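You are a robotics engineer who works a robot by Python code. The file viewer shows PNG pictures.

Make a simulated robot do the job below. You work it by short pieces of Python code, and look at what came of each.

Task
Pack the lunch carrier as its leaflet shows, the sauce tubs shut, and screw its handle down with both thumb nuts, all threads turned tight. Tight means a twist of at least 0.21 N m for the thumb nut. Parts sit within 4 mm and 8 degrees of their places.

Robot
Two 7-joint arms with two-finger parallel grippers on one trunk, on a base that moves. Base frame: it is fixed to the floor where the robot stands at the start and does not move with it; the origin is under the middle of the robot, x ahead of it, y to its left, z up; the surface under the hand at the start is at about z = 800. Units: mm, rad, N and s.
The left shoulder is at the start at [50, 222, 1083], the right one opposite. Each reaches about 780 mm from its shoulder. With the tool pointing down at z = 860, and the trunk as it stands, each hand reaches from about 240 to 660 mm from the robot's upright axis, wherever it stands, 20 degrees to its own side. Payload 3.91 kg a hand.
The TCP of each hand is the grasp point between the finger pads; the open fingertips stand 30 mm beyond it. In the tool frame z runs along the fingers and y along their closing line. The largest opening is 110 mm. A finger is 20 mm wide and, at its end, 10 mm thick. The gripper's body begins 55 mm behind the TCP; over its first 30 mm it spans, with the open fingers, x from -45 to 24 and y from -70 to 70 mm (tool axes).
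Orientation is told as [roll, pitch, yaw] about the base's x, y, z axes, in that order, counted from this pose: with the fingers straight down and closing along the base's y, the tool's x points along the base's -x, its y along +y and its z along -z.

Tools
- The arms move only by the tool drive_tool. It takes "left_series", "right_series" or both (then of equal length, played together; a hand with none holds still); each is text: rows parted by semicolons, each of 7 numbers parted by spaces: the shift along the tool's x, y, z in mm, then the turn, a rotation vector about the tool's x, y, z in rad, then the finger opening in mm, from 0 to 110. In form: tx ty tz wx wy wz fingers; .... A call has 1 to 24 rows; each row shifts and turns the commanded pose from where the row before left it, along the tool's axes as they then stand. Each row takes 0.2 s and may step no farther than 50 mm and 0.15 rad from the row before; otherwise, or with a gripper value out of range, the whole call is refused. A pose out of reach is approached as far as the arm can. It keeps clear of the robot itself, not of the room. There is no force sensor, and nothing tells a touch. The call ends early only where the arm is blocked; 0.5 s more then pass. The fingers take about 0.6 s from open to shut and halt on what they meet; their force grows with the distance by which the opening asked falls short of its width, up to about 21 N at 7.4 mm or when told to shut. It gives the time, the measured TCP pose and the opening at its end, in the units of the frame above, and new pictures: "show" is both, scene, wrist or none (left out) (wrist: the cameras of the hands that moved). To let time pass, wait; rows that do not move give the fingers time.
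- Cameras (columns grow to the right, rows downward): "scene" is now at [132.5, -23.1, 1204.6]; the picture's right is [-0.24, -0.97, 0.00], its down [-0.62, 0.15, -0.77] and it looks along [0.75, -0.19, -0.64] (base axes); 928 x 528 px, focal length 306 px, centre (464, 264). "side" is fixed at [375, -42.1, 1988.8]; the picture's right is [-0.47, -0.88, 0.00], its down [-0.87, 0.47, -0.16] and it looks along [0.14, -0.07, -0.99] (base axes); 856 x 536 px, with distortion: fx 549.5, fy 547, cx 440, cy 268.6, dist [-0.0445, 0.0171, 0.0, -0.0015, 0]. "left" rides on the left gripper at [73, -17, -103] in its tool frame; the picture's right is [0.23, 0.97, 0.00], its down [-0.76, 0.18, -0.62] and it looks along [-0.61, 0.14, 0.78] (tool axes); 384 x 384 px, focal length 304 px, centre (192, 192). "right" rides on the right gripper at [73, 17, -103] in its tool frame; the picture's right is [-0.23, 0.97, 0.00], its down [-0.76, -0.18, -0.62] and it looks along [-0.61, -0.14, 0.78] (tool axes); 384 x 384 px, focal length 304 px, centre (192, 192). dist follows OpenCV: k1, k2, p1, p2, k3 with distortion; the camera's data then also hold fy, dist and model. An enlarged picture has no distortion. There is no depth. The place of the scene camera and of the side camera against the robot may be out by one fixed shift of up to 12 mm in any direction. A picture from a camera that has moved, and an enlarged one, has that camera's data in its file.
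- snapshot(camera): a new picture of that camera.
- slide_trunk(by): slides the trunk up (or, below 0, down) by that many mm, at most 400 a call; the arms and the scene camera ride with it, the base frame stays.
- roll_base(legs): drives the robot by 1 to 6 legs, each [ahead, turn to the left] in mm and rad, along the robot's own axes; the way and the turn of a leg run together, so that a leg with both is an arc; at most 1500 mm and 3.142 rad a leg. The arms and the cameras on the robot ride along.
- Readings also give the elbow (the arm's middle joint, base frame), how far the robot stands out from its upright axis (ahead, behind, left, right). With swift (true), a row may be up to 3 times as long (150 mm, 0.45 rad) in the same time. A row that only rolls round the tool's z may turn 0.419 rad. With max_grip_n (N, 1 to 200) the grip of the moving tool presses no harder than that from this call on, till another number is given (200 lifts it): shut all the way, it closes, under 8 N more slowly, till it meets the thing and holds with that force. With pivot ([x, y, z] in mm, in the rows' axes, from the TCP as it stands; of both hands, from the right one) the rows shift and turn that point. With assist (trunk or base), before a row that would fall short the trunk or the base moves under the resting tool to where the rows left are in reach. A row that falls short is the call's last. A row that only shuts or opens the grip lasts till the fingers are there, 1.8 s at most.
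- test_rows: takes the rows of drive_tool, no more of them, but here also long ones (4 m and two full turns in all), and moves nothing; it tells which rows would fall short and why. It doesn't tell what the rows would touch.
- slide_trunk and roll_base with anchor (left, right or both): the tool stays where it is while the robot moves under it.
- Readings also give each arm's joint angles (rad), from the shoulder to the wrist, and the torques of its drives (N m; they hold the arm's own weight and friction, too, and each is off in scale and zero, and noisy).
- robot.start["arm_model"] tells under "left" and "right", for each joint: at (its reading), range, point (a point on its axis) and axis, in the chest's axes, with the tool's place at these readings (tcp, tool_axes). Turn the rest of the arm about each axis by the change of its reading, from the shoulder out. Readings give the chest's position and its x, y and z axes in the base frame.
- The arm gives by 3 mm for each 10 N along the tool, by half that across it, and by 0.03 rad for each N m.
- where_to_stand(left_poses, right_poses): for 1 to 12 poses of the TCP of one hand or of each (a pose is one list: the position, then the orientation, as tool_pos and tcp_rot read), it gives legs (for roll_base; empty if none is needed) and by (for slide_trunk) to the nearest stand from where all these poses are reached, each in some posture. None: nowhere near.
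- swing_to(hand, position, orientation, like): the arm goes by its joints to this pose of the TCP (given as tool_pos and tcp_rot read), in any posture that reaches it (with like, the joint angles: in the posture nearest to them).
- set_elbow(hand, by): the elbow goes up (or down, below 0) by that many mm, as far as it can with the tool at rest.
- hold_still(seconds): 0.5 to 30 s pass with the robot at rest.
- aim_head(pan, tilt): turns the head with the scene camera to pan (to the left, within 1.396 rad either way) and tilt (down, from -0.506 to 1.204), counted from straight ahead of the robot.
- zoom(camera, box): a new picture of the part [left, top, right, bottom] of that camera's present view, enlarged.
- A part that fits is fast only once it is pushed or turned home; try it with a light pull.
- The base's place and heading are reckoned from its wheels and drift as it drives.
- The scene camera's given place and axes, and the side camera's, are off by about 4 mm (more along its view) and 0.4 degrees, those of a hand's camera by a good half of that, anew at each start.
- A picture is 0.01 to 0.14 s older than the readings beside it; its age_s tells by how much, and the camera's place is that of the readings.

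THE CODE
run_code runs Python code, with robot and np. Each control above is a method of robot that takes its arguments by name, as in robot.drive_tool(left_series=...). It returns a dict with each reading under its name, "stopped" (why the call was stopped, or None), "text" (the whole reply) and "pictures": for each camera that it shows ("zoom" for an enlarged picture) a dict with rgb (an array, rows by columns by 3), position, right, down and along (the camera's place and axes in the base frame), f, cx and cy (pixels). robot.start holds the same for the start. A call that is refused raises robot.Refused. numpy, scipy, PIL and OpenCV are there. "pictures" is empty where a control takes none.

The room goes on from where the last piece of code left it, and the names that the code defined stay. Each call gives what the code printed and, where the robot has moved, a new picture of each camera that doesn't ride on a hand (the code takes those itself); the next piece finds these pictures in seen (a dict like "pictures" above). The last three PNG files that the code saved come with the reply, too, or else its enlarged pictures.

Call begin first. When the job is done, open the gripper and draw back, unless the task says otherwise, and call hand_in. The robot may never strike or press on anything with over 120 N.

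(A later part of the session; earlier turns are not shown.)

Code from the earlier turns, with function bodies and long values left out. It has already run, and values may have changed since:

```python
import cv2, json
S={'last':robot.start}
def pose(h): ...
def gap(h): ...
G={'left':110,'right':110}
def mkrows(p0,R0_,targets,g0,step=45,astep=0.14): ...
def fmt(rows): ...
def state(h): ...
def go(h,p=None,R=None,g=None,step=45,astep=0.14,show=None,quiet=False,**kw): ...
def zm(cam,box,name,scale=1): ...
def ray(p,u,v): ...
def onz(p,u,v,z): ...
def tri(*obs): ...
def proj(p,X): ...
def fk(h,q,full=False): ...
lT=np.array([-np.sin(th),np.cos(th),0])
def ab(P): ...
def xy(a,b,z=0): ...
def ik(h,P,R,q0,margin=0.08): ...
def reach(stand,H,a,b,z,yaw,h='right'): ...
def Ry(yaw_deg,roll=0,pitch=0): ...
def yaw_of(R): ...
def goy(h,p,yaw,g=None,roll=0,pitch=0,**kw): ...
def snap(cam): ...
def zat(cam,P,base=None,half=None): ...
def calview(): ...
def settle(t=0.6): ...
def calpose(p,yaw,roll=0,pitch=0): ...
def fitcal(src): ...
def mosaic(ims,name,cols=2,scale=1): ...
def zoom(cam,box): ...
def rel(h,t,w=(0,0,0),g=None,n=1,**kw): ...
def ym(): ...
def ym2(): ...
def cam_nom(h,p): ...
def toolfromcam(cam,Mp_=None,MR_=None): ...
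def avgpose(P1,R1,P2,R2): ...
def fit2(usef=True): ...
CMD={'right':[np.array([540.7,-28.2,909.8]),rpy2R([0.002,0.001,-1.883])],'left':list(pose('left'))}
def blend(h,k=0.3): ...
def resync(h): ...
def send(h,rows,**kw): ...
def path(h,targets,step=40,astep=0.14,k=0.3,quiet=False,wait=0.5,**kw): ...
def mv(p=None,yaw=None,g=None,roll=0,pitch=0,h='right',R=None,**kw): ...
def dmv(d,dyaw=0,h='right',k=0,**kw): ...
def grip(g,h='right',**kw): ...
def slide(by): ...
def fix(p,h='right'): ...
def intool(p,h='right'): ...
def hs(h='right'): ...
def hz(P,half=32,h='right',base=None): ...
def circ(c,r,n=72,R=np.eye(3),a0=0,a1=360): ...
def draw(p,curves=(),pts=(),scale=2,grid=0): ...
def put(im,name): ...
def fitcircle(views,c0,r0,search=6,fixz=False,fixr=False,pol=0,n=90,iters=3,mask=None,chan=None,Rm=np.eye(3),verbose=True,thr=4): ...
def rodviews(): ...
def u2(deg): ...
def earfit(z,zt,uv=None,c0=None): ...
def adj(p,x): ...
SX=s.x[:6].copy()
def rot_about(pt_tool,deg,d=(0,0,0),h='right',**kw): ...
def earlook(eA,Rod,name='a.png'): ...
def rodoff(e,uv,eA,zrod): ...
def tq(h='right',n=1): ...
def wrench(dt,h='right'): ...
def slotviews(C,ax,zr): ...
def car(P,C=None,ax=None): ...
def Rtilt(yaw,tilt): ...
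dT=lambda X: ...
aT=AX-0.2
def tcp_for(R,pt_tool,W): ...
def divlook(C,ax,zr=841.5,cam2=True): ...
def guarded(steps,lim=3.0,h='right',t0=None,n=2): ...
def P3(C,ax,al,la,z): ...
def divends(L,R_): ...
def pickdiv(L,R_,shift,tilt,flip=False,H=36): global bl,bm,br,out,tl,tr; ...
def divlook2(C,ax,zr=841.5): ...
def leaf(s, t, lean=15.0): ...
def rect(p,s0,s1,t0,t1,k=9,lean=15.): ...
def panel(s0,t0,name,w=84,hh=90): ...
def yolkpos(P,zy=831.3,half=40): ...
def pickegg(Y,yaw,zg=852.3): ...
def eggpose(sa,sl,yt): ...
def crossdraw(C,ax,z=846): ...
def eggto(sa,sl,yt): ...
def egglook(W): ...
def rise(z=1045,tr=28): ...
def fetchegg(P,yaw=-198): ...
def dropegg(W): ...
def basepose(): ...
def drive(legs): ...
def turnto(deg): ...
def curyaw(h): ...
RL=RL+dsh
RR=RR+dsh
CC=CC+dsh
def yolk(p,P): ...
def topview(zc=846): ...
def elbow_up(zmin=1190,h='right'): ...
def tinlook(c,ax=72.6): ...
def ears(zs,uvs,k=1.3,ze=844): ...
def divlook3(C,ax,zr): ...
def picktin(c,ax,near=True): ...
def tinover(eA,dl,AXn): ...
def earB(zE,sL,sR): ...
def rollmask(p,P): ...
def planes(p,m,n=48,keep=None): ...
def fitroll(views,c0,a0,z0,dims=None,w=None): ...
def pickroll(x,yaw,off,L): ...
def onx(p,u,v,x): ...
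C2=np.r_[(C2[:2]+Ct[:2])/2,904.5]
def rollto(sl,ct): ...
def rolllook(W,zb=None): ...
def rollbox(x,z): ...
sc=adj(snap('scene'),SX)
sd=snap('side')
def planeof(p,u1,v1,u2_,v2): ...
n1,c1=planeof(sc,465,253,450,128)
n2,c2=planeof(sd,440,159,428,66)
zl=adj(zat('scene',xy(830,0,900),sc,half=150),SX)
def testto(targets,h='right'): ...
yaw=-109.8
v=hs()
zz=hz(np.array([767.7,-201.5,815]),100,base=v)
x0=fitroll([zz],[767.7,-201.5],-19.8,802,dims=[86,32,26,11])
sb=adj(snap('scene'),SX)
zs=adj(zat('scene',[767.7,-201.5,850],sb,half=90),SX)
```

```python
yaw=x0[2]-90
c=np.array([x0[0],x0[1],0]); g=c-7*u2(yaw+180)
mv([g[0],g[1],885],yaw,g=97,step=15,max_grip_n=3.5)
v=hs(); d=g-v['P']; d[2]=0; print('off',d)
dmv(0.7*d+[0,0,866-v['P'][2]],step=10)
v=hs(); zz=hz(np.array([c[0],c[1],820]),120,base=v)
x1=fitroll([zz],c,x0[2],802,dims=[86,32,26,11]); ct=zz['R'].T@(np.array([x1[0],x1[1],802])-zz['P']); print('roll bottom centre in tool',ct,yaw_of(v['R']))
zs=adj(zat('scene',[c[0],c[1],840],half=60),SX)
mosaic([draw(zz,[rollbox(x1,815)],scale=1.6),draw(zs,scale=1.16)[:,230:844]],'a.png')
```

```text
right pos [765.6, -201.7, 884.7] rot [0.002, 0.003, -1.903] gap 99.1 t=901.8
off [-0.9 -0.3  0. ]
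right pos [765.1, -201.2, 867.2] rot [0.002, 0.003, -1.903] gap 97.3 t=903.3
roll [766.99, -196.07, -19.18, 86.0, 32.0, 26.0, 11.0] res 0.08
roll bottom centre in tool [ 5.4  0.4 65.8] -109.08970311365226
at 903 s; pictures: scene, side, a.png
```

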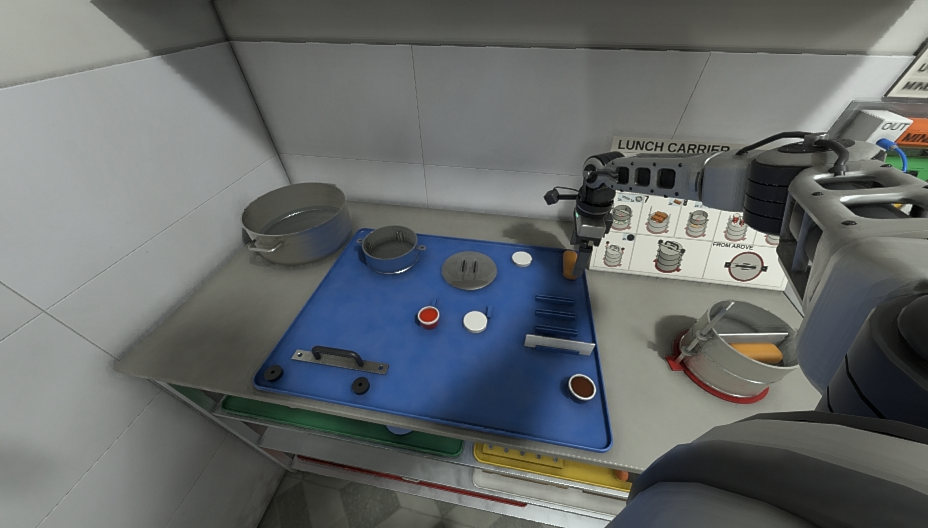

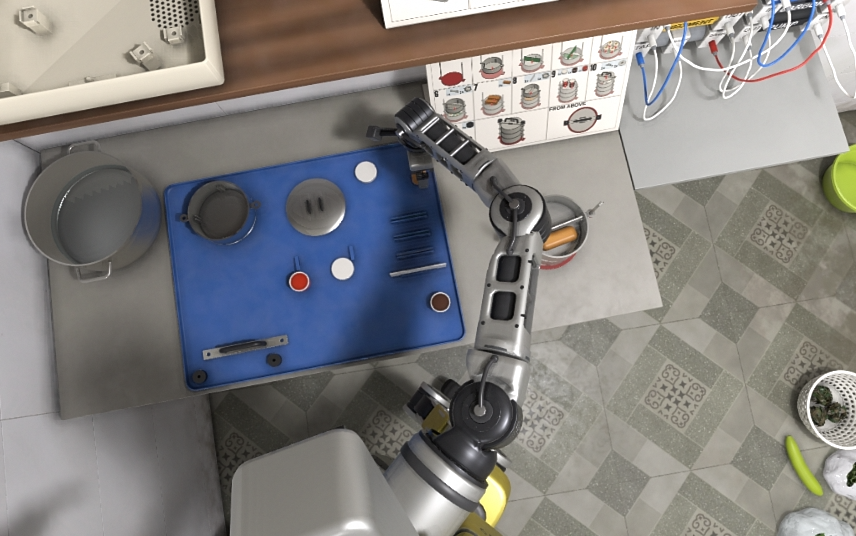

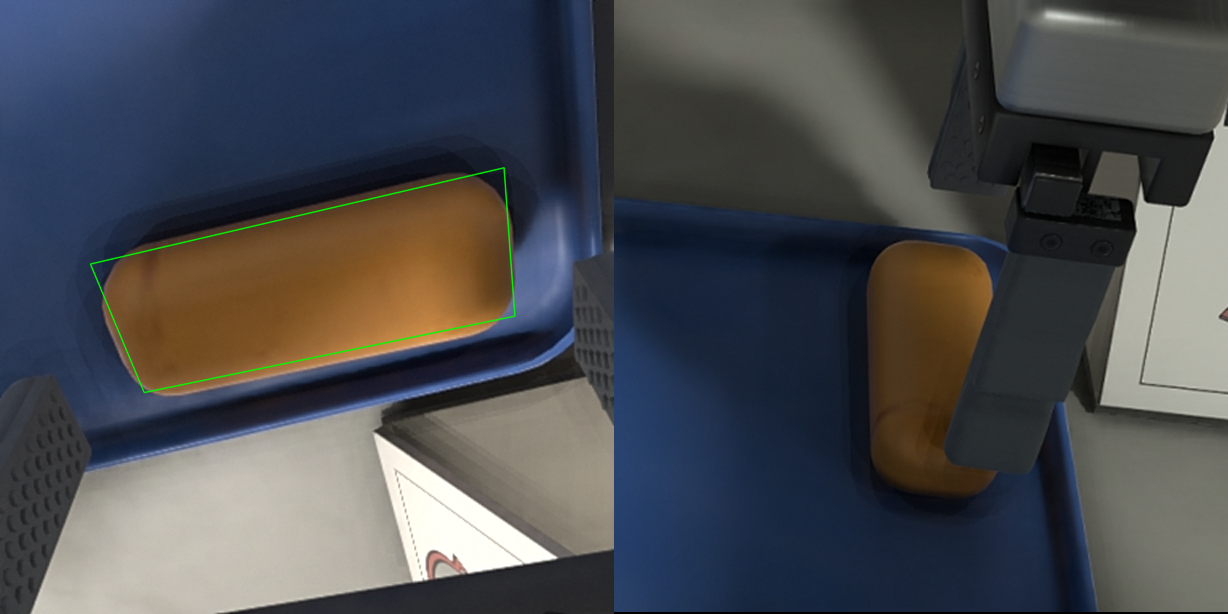

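```python
dmv(-1.2*u2(yaw+180)+[0,0,0],step=5)
zs_=np.mean([pose('right')[0][2]]+[np.array(settle(0.5)['right_tool_pos'])[2] for i in range(2)]); print(zs_)
slide(850.2-zs_)
v=hs(); zz=hz(np.array([c[0],c[1],820]),120,base=v)
x1=fitroll([zz],c,x0[2],802,dims=[86,32,26,11]); ct=zz['R'].T@(np.array([x1[0],x1[1],802])-zz['P']); print('roll bottom centre in tool',ct,v['P'])
grip(90,max_grip_n=3.5); grip(81.5)
slide(14); settle(1); print('gap',gap('right'))
v=hs(); sz=adj(zat('scene',v['P']-[0,0,30],half=50),SX)
mosaic([draw(v,scale=1.375),sz['rgb'][:,200:728]],'a.png')
```

```text
right pos [764.1, -202.0, 867.0] rot [0.002, 0.003, -1.903] gap 96.2 t=904.2
866.9666666666667
roll [766.83, -196.68, -19.09, 86.0, 32.0, 26.0, 11.01] res 0.11
roll bottom centre in tool [ 6.7  0.4 49.1] [ 764.1 -202.9  851.1]
gap 90.0
gap 82.7
gap 82.2
at 913 s; pictures: scene, side, a.png
```

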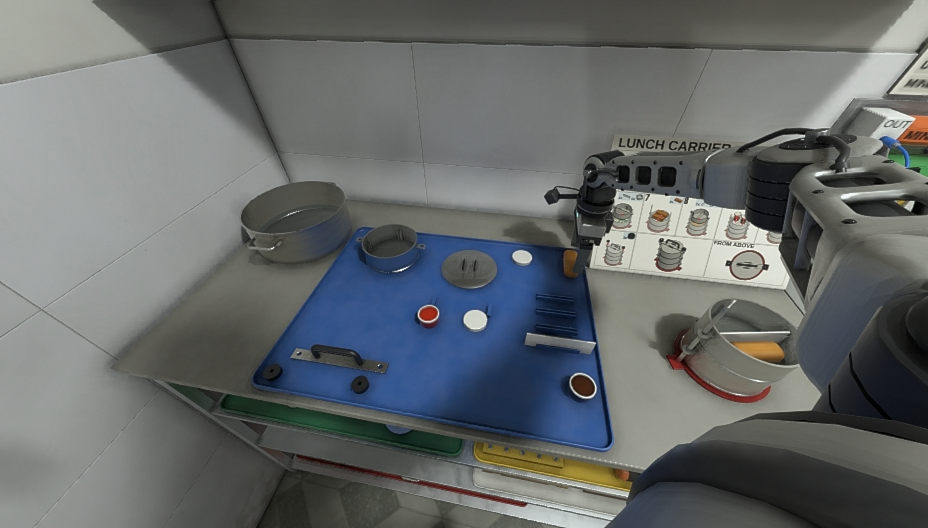

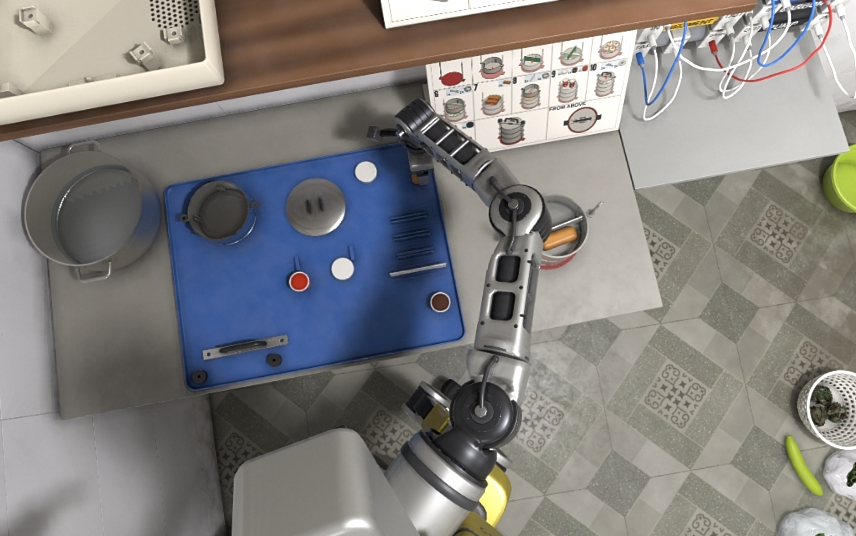

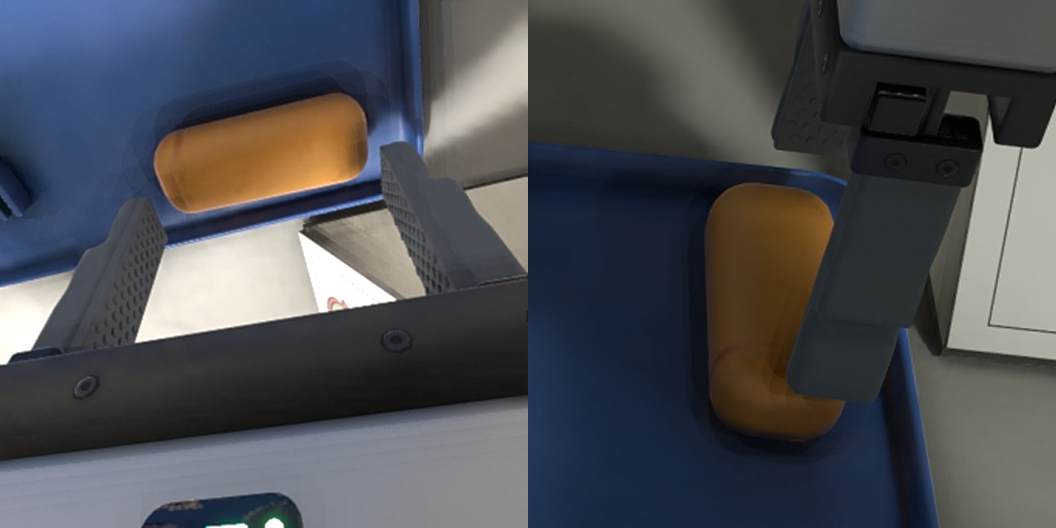

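```python
grip(96)
v=hs(); zz=hz(np.array([c[0],c[1],820]),120,base=v)
x1=fitroll([zz],c,x0[2],802,dims=[86,32,26,11]); ct=zz['R'].T@(np.array([x1[0],x1[1],802])-zz['P']); print('roll bottom centre in tool',ct,v['P'])
if abs(ct[1])<2 and 5<ct[0]<8.5:
    zs_=np.mean([pose('right')[0][2]]+[np.array(settle(0.5)['right_tool_pos'])[2] for i in range(2)]); print(zs_)
    slide(847.8-zs_)
    v=hs(); zz=hz(np.array([c[0],c[1],820]),120,base=v)
    x1=fitroll([zz],c,x0[2],802,dims=[86,32,26,11]); ct=zz['R'].T@(np.array([x1[0],x1[1],802])-zz['P']); print('roll bottom centre in tool',ct,v['P'])
    grip(90,max_grip_n=3.5); grip(81.5)
    slide(16); settle(1); print('gap',gap('right'))
v=hs(); sz=adj(zat('scene',v['P']-[0,0,30],half=50),SX)
mosaic([draw(v,scale=1.375),sz['rgb'][:,200:728]],'a.png')
```

```text
gap 96.2
roll [764.94, -196.94, -18.76, 85.99, 31.99, 25.99, 11.15] res 0.94
roll bottom centre in tool [ 6.3 -1.1 63.5] [ 763.9 -203.1  865.5]
866.0
roll [765.46, -196.32, -18.81, 85.99, 31.99, 25.99, 11.1] res 1.0
roll bottom centre in tool [ 6.4 -1.2 45.3] [ 764.5 -202.8  847.3]
gap 90.0
gap 81.5
gap 81.5
at 921 s; pictures: scene, side, a.png
```

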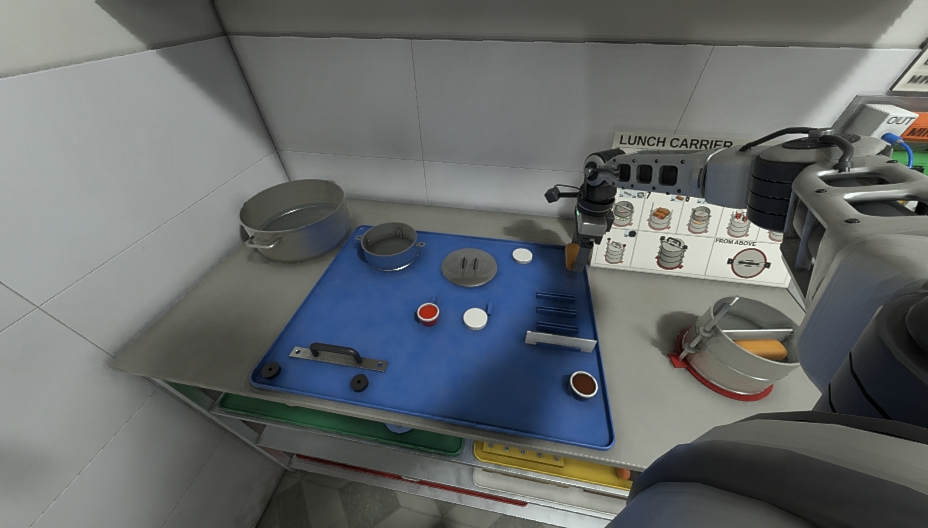

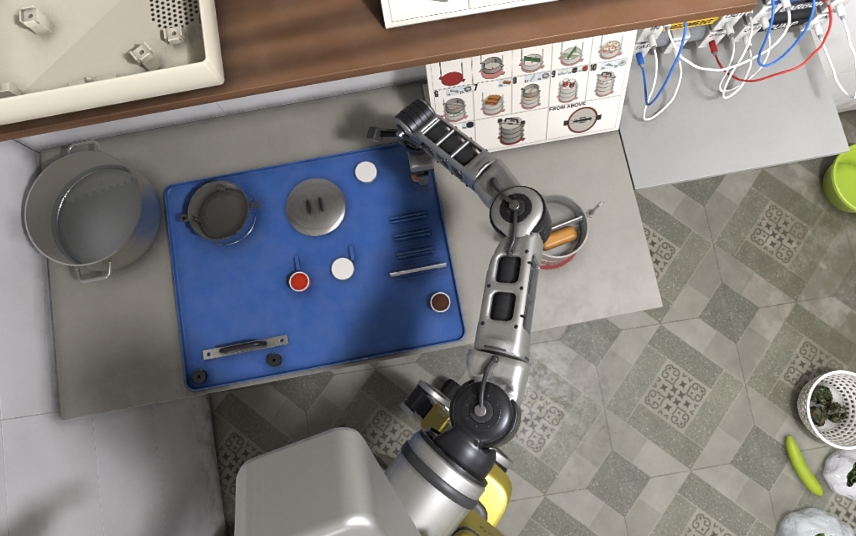

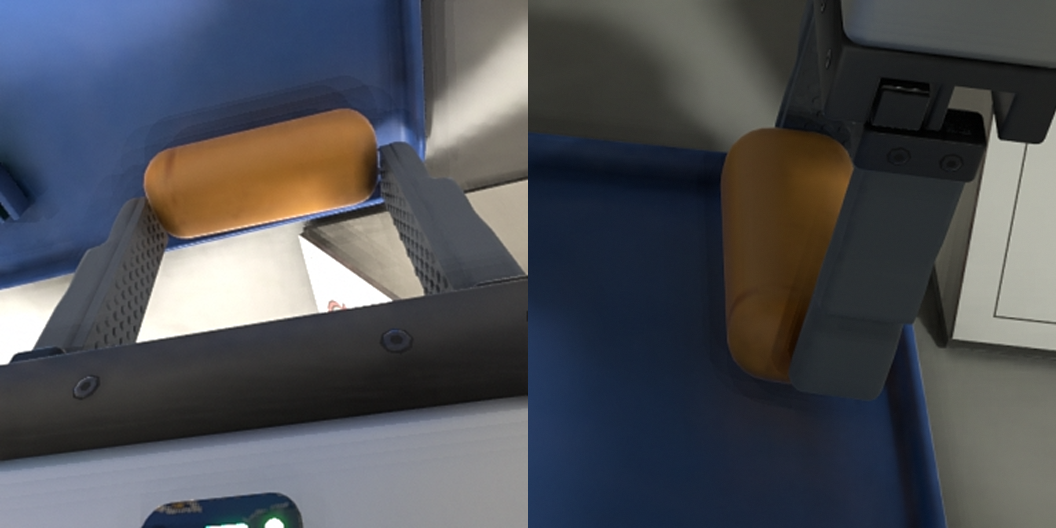

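```python
def rollintool():
    v=hs(); zz=hz(v['P']+v['R']@np.array([6,0,32]),120,base=v)
    m=rollmask(zz,v['P']+v['R']@np.array([6,0,25])); ys,xs=np.nonzero(m)
    print('mask',len(xs),xs.mean().round(1),ys.mean().round(1),'gap',gap('right')); return zz
za=rollintool()
settle(8); zb=rollintool()
dmv([0,0,8],step=8,quiet=True); dmv(25*lT,step=25,quiet=True); dmv(-25*lT,step=25,quiet=True); dmv([0,0,-8],step=8,quiet=True)
zc=rollintool()
mosaic([za,zb,zc],'a.png',3)
```

```text
mask 28155 193.1 186.5 gap 81.5
mask 28140 193.1 186.5 gap 81.6
mask 28270 193.4 186.6 gap 81.6
at 933 s; pictures: scene, side, a.png
```

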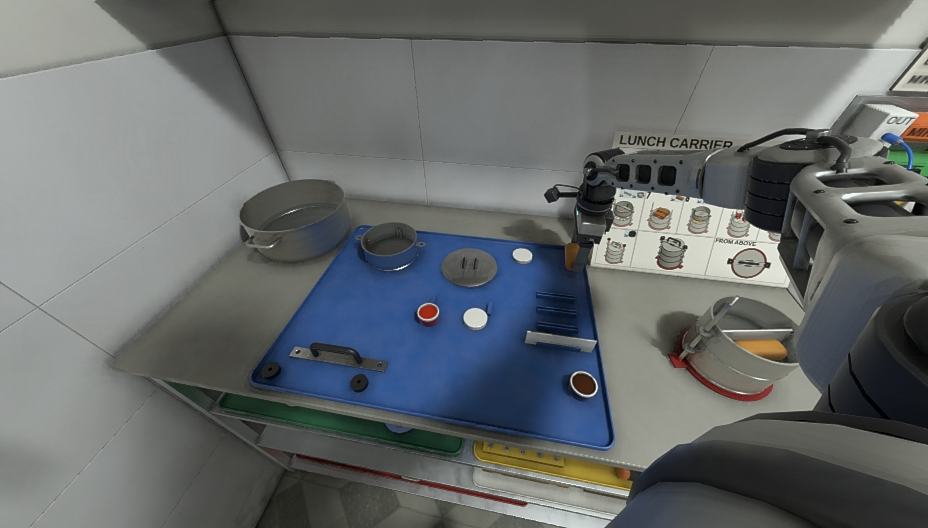

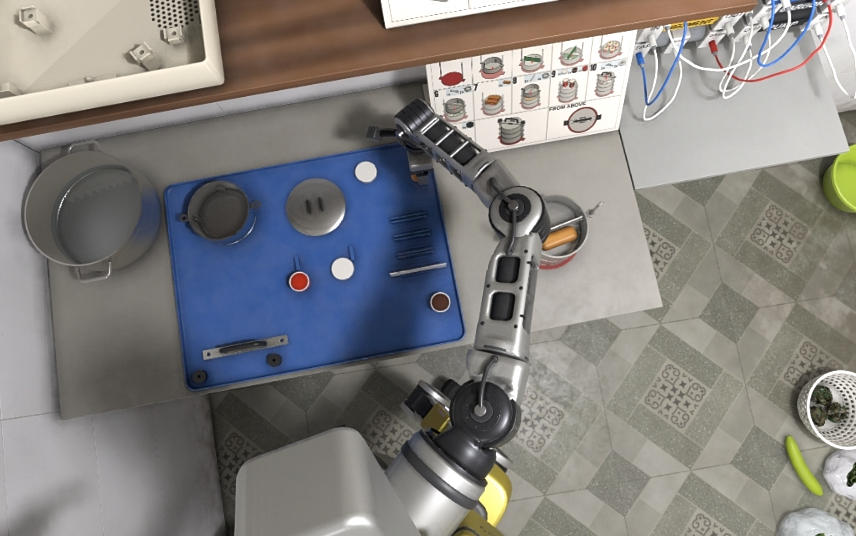

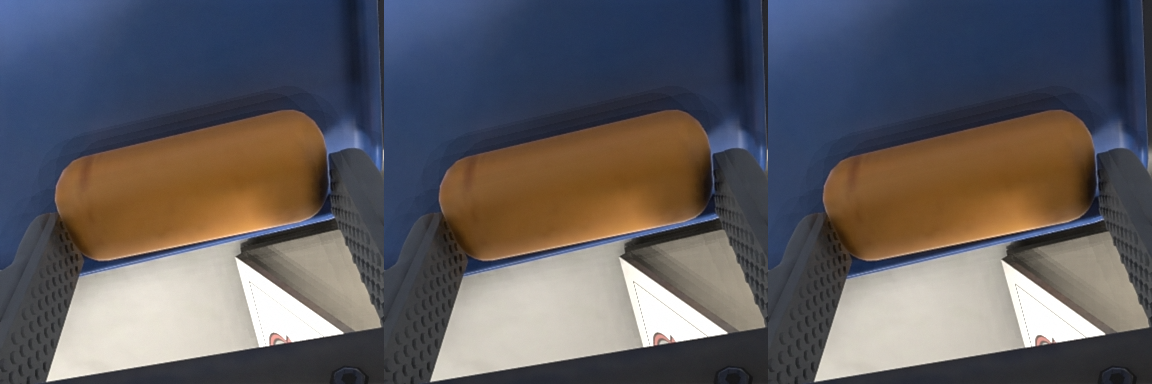

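```python
ct=np.array([6.4,0,45.3])
p=CMD['right'][0]
mv([p[0],p[1]+10,940],step=12,quiet=True)
mv([660,-60,1010],-120,step=18,quiet=True)
mv([610,20,1055],-130,step=18,quiet=True)
elbow_up()
rollintool()
turnto(0)
print(S['last']['chest position'])
z_=rollintool(); put(z_['rgb'],'a.png')
```

```text
mask 28398 193.0 187.5 gap 81.6
base [136.6 118.6   0. ] 0.4 right pos [531.6, -159.5, 1052.1] rot [0.0, -0.003, -2.681] gap 81.6 t=944.4 [328.8, -364.0, 1215.2]
[136.2, 117.4, 1202.4]
mask 28164 194.2 187.0 gap 81.6
at 944 s; pictures: scene, side, a.png
```

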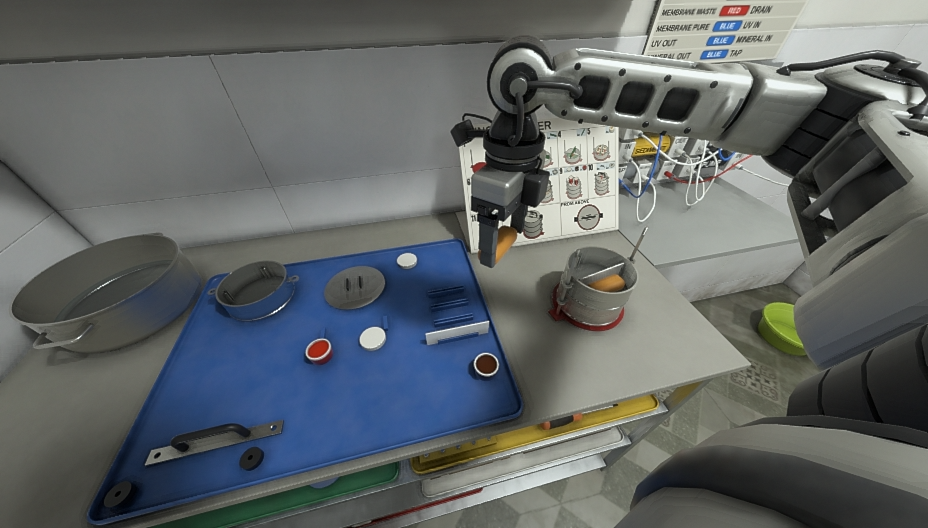

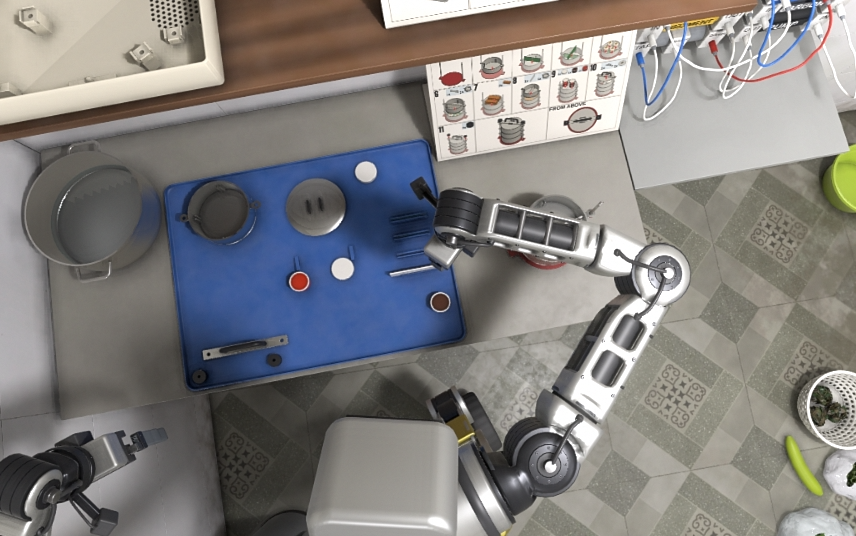

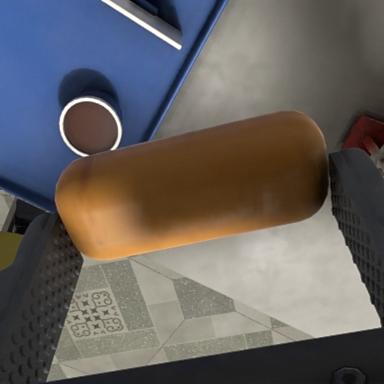

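```python
yaw=aT-270; W=P3(C2,aT,0,23,0); T=W-Ry(yaw)@(ct*[1,0,0])
mv([T[0],T[1],1052],yaw,step=16,astep=0.08,quiet=True); mv([T[0],T[1],1005],yaw,step=12)
v=hs(); z=hz(P3(C2,aT,0,0,900),125,base=v)
x=fitcircle([z],C2,66.2,search=5,fixz=True,fixr=True)
sb=adj(snap('scene'),SX); sz=adj(zat('scene',P3(C2,aT,0,0,920),sb,half=90),SX)
xs_=fitcircle([sz],C2,66.2,search=6,fixz=True,fixr=True)
mosaic([draw(z,[circ(x[:3],66.2),circ(x[:3],63),np.array([P3(x[:3],aT,a,0,894) for a in (-60,60)])],scale=1.6),draw(sz,[circ(xs_[:3],66.2)],[RL,RR],scale=1.16)[:,230:844]],'a.png')
```

```text
right pos [504.3, -378.8, 1003.6] rot [-0.003, -0.002, 3.016] gap 81.6 t=950.1
circle [493.14, -375.09, 904.5, 66.2] n [34] med res 0.58
circle [492.04, -376.23, 904.5, 66.2] n [46] med res 0.62
at 950 s; pictures: scene, side, a.png
```

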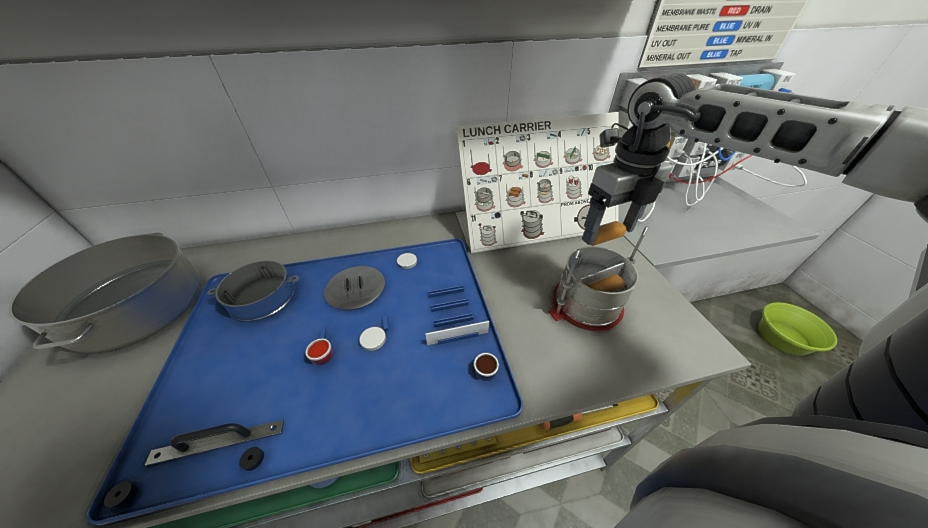

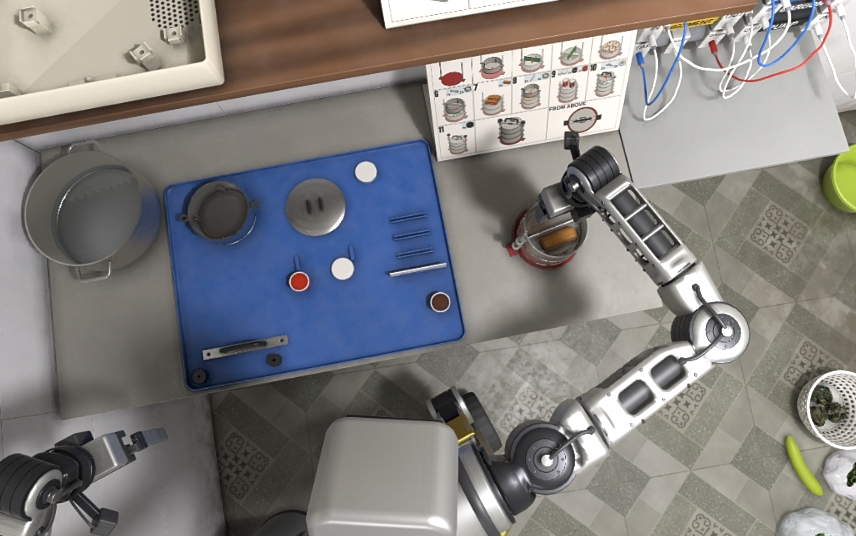

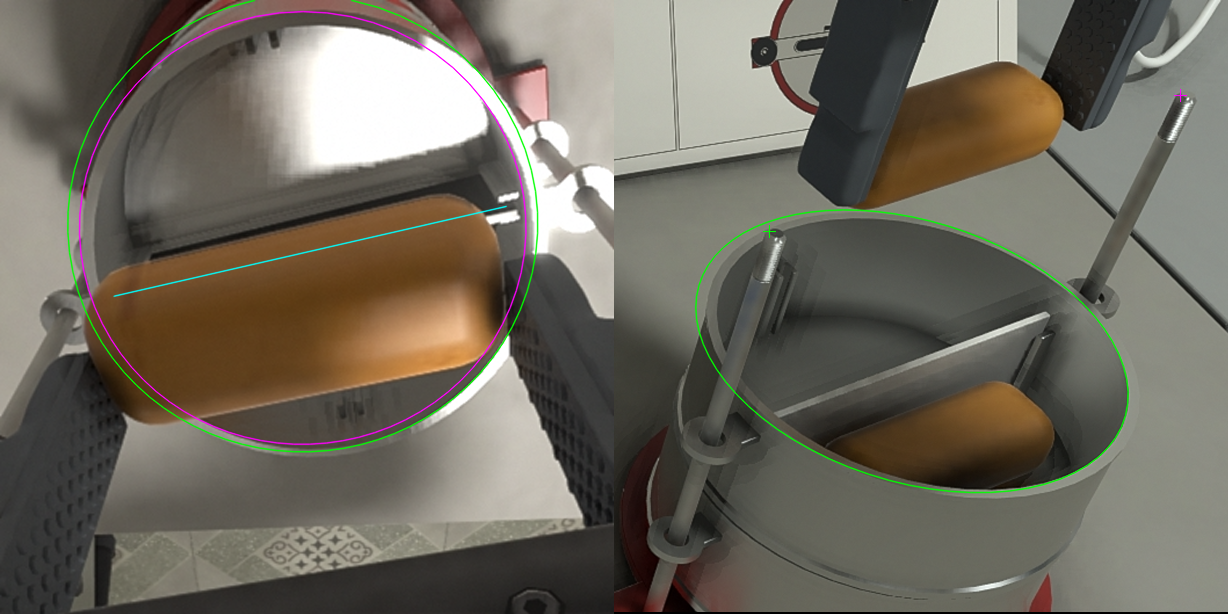

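```python
def rimfit(p,c,radii=(63.1,66.2),span=7,clip=6,n=180,verbose=True,mask=None):
    im=cv2.GaussianBlur(np.log(p['rgb'].astype(np.float32).mean(2)+20)*100,(0,0),0.8)
    gx=cv2.Sobel(im,cv2.CV_32F,1,0,ksize=3)/8; gy=cv2.Sobel(im,cv2.CV_32F,0,1,ksize=3)/8
    t=np.linspace(0,2*np.pi,n,endpoint=False); U=np.c_[np.cos(t),np.sin(t),0*t]; c=np.array(c,float)
    Ns=[]
    for r in radii:
        T_=proj(p,c+r*np.roll(U,-1,0))-proj(p,c+r*np.roll(U,1,0)); N=np.c_[T_[:,1],-T_[:,0]]; Ns.append(N/np.linalg.norm(N,axis=1)[:,None])
    def sc(cc):
        s=0
        for r,N in zip(radii,Ns):
            uv=(proj(p,cc+r*U)-0.5).astype(np.float32)
            a=cv2.remap(gx,uv[:,:1],uv[:,1:],cv2.INTER_LINEAR)[:,0]; b=cv2.remap(gy,uv[:,:1],uv[:,1:],cv2.INTER_LINEAR)[:,0]
            e=np.tanh(np.abs(a*N[:,0]+b*N[:,1])/clip)
            if mask is not None: e=e*mask(uv)
            s+=e.sum()
        return s
    best=c.copy()
    for sp,st in ((span,0.5),(0.6,0.1)):
        gs=np.arange(-sp,sp+1e-6,st); M=np.array([[sc(best+[dx,dy,0]) for dy in gs] for dx in gs]); i,j=np.unravel_index(M.argmax(),M.shape); best=best+[gs[i],gs[j],0]
    if verbose: print('rim',np.round(best,2).tolist(),'score',round(float(M.max()),1))
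    return best
xa=rimfit(z,C2); xb=rimfit(sz,C2)
mosaic([draw(z,[circ(xa,66.2),circ(xa,63),np.array([P3(xa,aT,a,0,894) for a in (-60,60)])],scale=1.6),draw(sz,[circ(xb,66.2),circ(xb,63)],[RL,RR],scale=1.16)[:,230:844]],'a.png')
print(car(v['P']+v['R']@ct,xa,aT))
```

```text
rim [489.49, -377.08, 904.5] score 230.9
rim [488.89, -377.88, 904.5] score 259.6
[ -0.   21.6 958.9]
at 950 s; pictures: a.png
```

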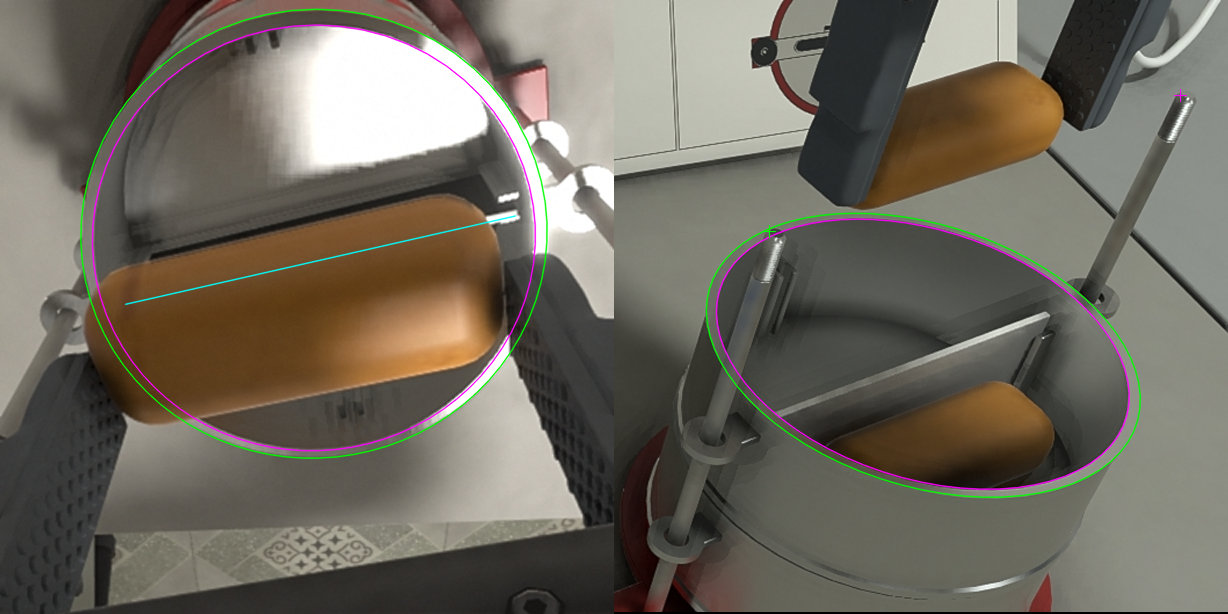

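```python
dC=np.array([489.4,-377.3,904.5])-C2; print(dC)
C2=C2+dC; RL=RL+dC; RR=RR+dC; CC=CC+dC
def rollchk():
    v=hs(); z=hz(P3(C2,aT,0,10,900),135,base=v); xa=rimfit(z,C2,span=3)
    Wc=v['P']+v['R']@ct; print('roll',car(Wc,xa,aT),'by C2',car(Wc,C2,aT),'tcp',car(v['P'],C2,aT),'yaw',yaw_of(v['R'])-(aT+90),'gap',gap('right'))
    sz=adj(zat('scene',P3(C2,aT,0,10,920),half=80),SX)
    mosaic([draw(z,[circ(xa,66.2),circ(xa,63),np.array([P3(xa,aT,a,0,894) for a in (-60,60)])],scale=1.6),draw(sz,scale=1.16)[:,230:844]],'a.png'); return car(Wc,C2,aT)
dmv(1.2*u2(aT-90)+[0,0,958-1004],dyaw=0.3,step=10)
e=rollchk()
```

```text
[-1.8 -1.4  0. ]
right pos [507.4, -379.1, 958.4] rot [-0.003, -0.002, 3.018] gap 81.6 t=952.1
rim [489.0, -376.9, 904.5] score 250.1
roll [  0.4  24.8 913.4] by C2 [  0.8  24.3 913.4] tcp [  0.6  18.  958.7] yaw -0.33515373247482216 gap 81.6
at 952 s; pictures: scene, side, a.png
```

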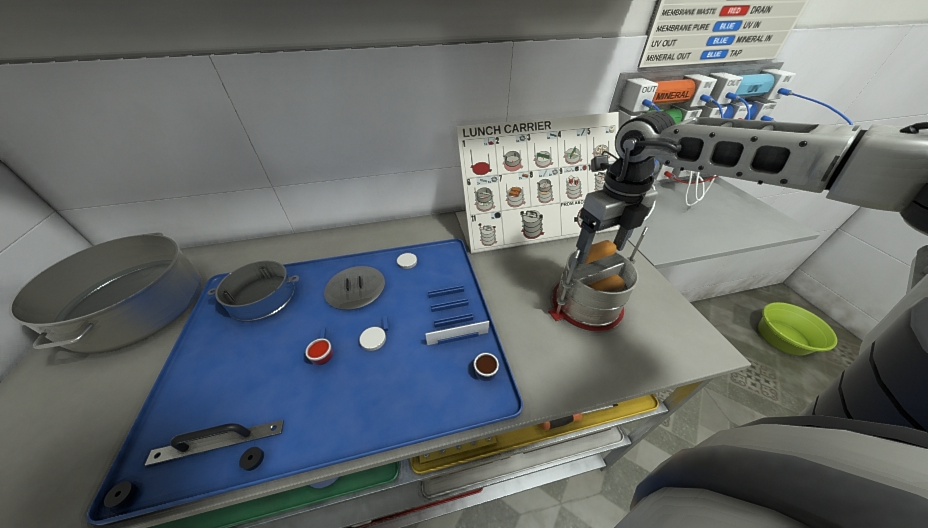

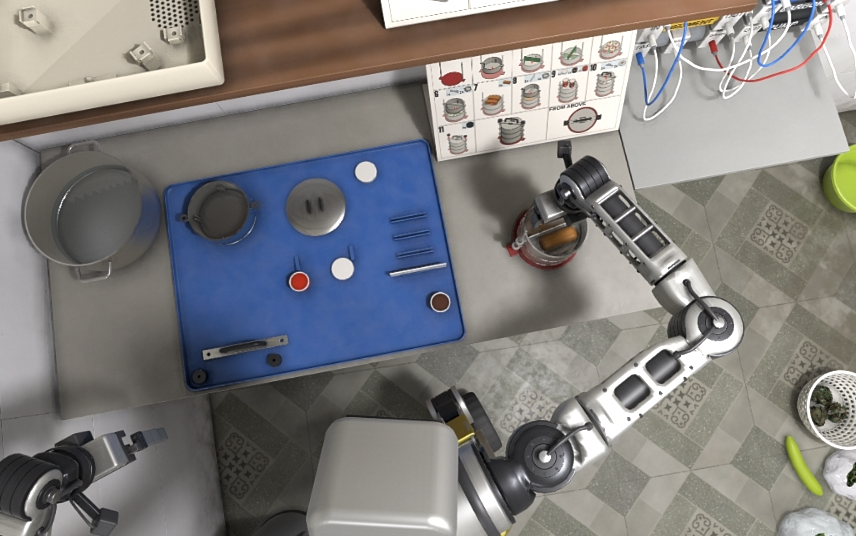

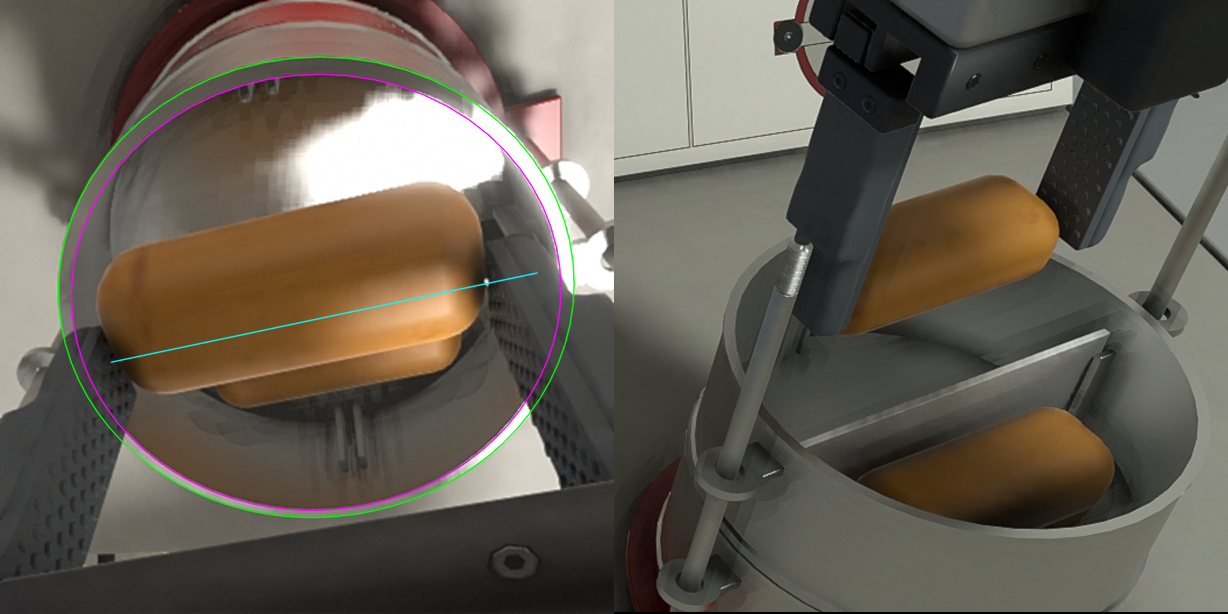

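```python
dmv(-1.1*u2(aT-90)-0.3*u2(aT)+[0,0,-6],step=6)
v=hs(); z=hz(v['P']+v['R']@np.array([6,0,32]),120,base=v); Wc=v['P']+v['R']@ct
xr=fitroll([z],Wc,aT,Wc[2],dims=[81,32,26,11]); print(z['R'].T@(np.array([xr[0],xr[1],Wc[2]])-z['P']))
e=rollchk()
```

```text
right pos [504.8, -379.7, 952.8] rot [-0.003, -0.002, 3.018] gap 81.6 t=953.2
roll [511.57, -380.22, 81.66, 81.01, 32.01, 26.01, 10.95] res 0.6
[ 6.4 -0.  45.3]
rim [489.3, -377.3, 904.5] score 243.7
roll [ -0.3  22.5 907.1] by C2 [ -0.3  22.4 907.1] tcp [ -0.4  16.1 952.5] yaw -0.30210663071491695 gap 81.6
at 953 s; pictures: scene, side, a.png
```

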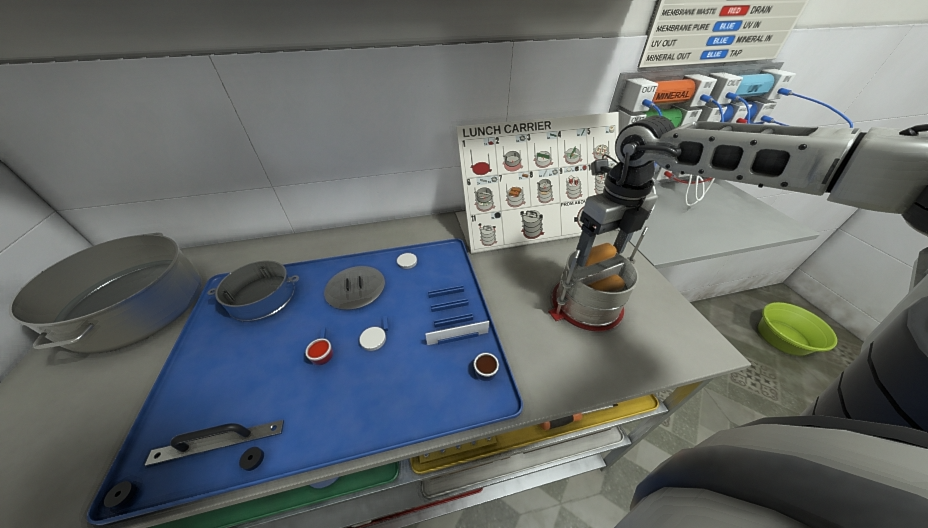

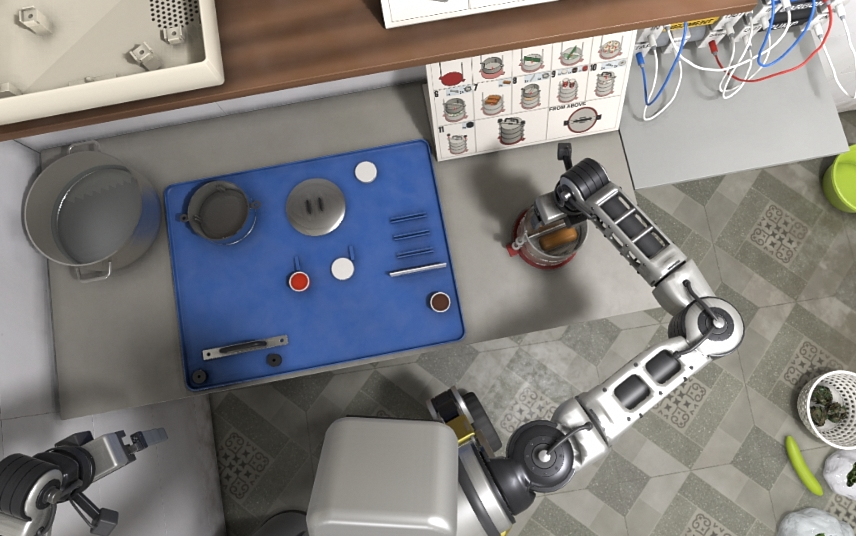

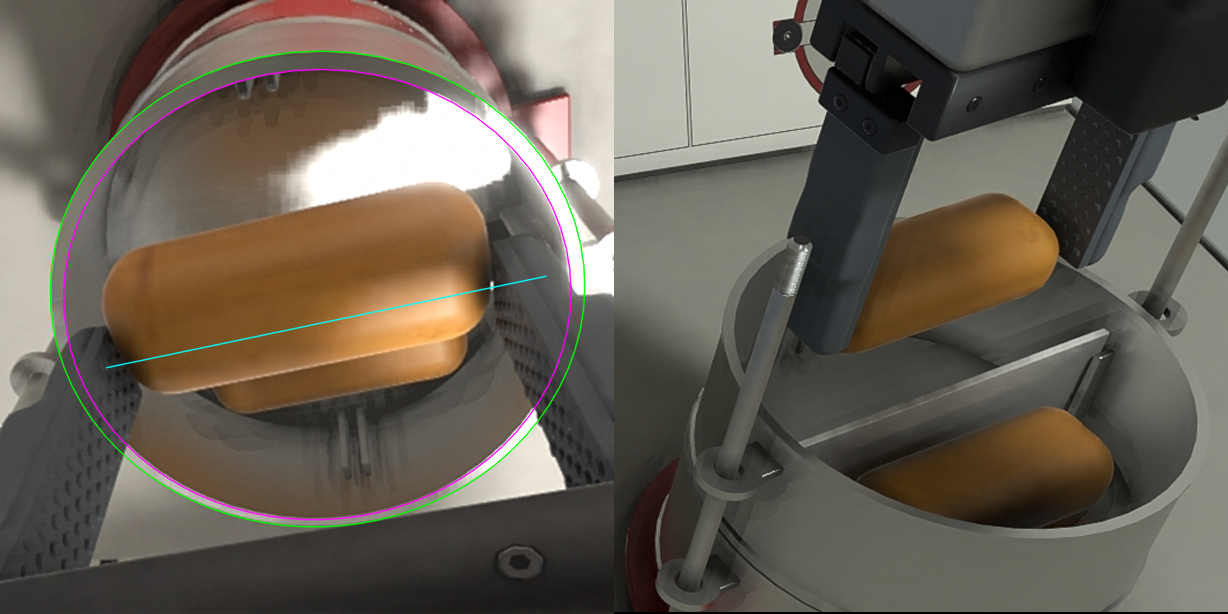

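```python
tot,hit,t0=guarded([10,10,8,6,5,3,3],lim=3.0)
print(tot,hit)
e=rollchk()
```

```text
down 10.0 z 942.2 F [-0.2  0.4  0.5]
  down 20.0 z 931.6 F [-0.5 -0.2  0.4]
  down 28.0 z 923.5 F [0.1 0.2 0.3]
  down 34.0 z 918.1 F [-0.9 -0.2  1. ]
  down 39.0 z 913.4 F [-1.   0.   1.2]
  down 42.0 z 910.8 F [-1.  -0.3  0.8]
  down 45.0 z 907.6 F [-1.3  0.   1.5]
45 False
rim [489.0, -376.5, 904.5] score 113.6
roll [ -0.2  22.8 862.3] by C2 [  0.6  22.3 862.3] tcp [  0.4  16.  907.6] yaw -0.29730036006714045 gap 81.6
at 967 s; pictures: scene, side, a.png
```

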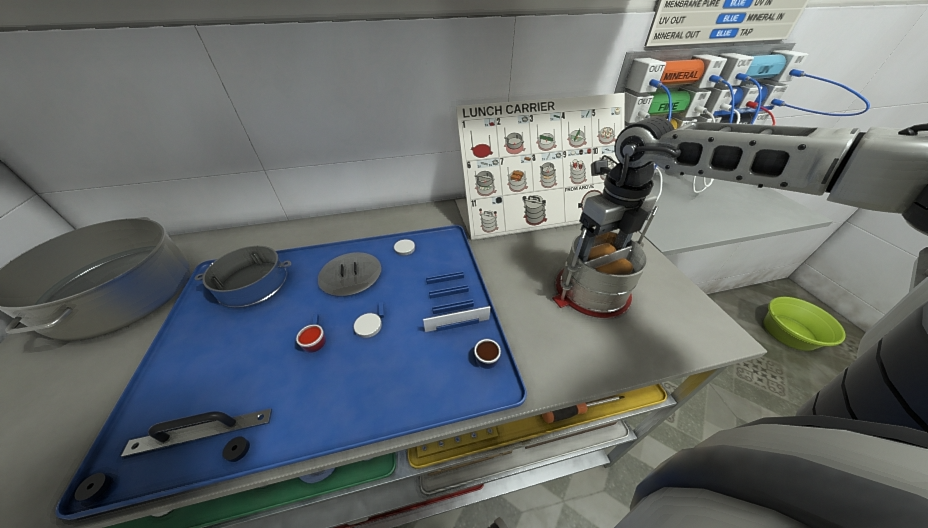

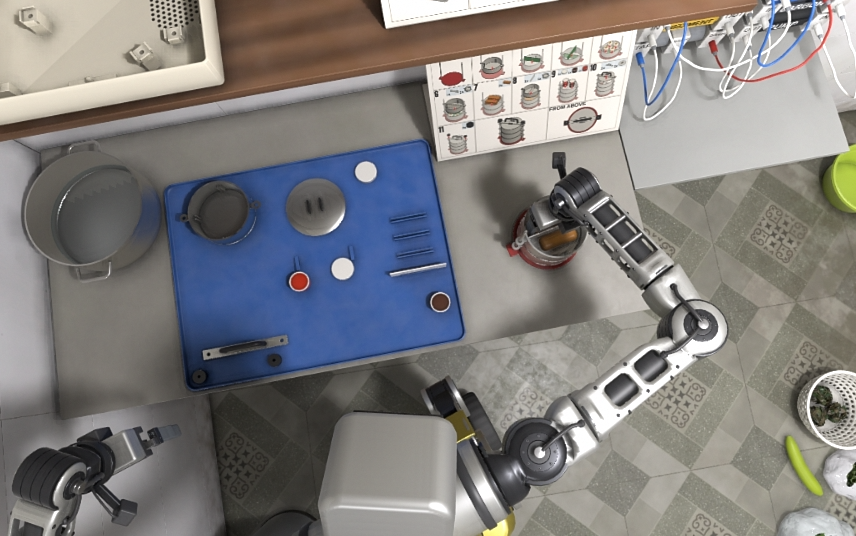

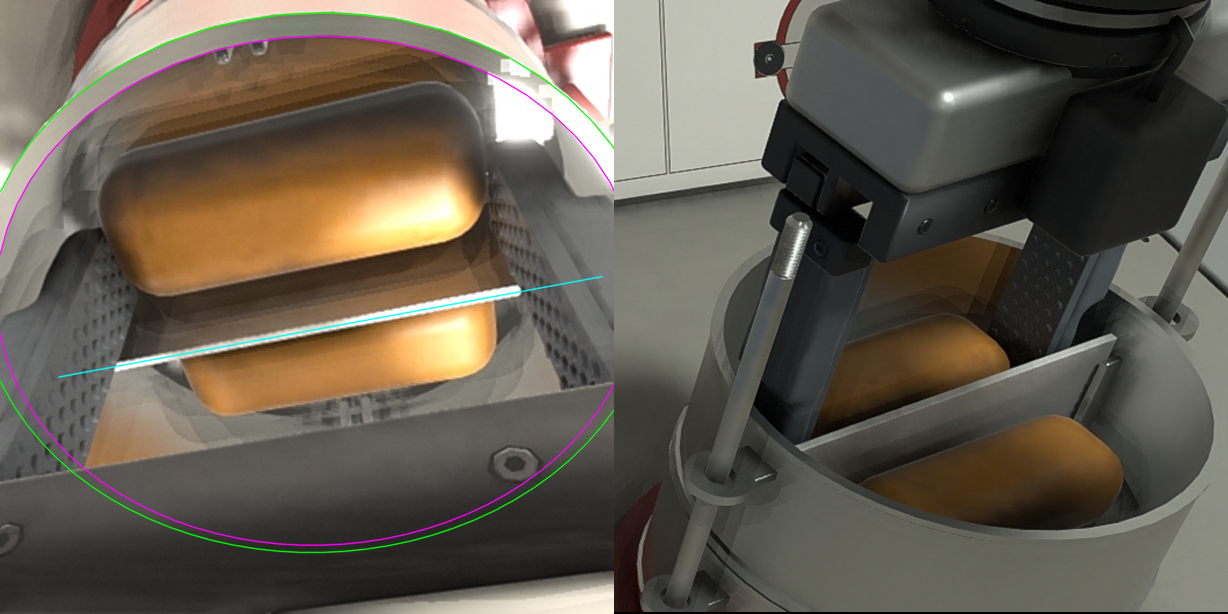

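```python
slide(-1.5)
grip(86)
slide(14)
v=hs(); z=hz(P3(C2,aT,0,10,900),135,base=v); put(draw(z,scale=1.6),'b.png')
m=rollmask(z,P3(C2,aT,0,23,880)); print(m.sum())
```

```text
gap 86.3
21103
at 971 s; pictures: scene, side, b.png
```

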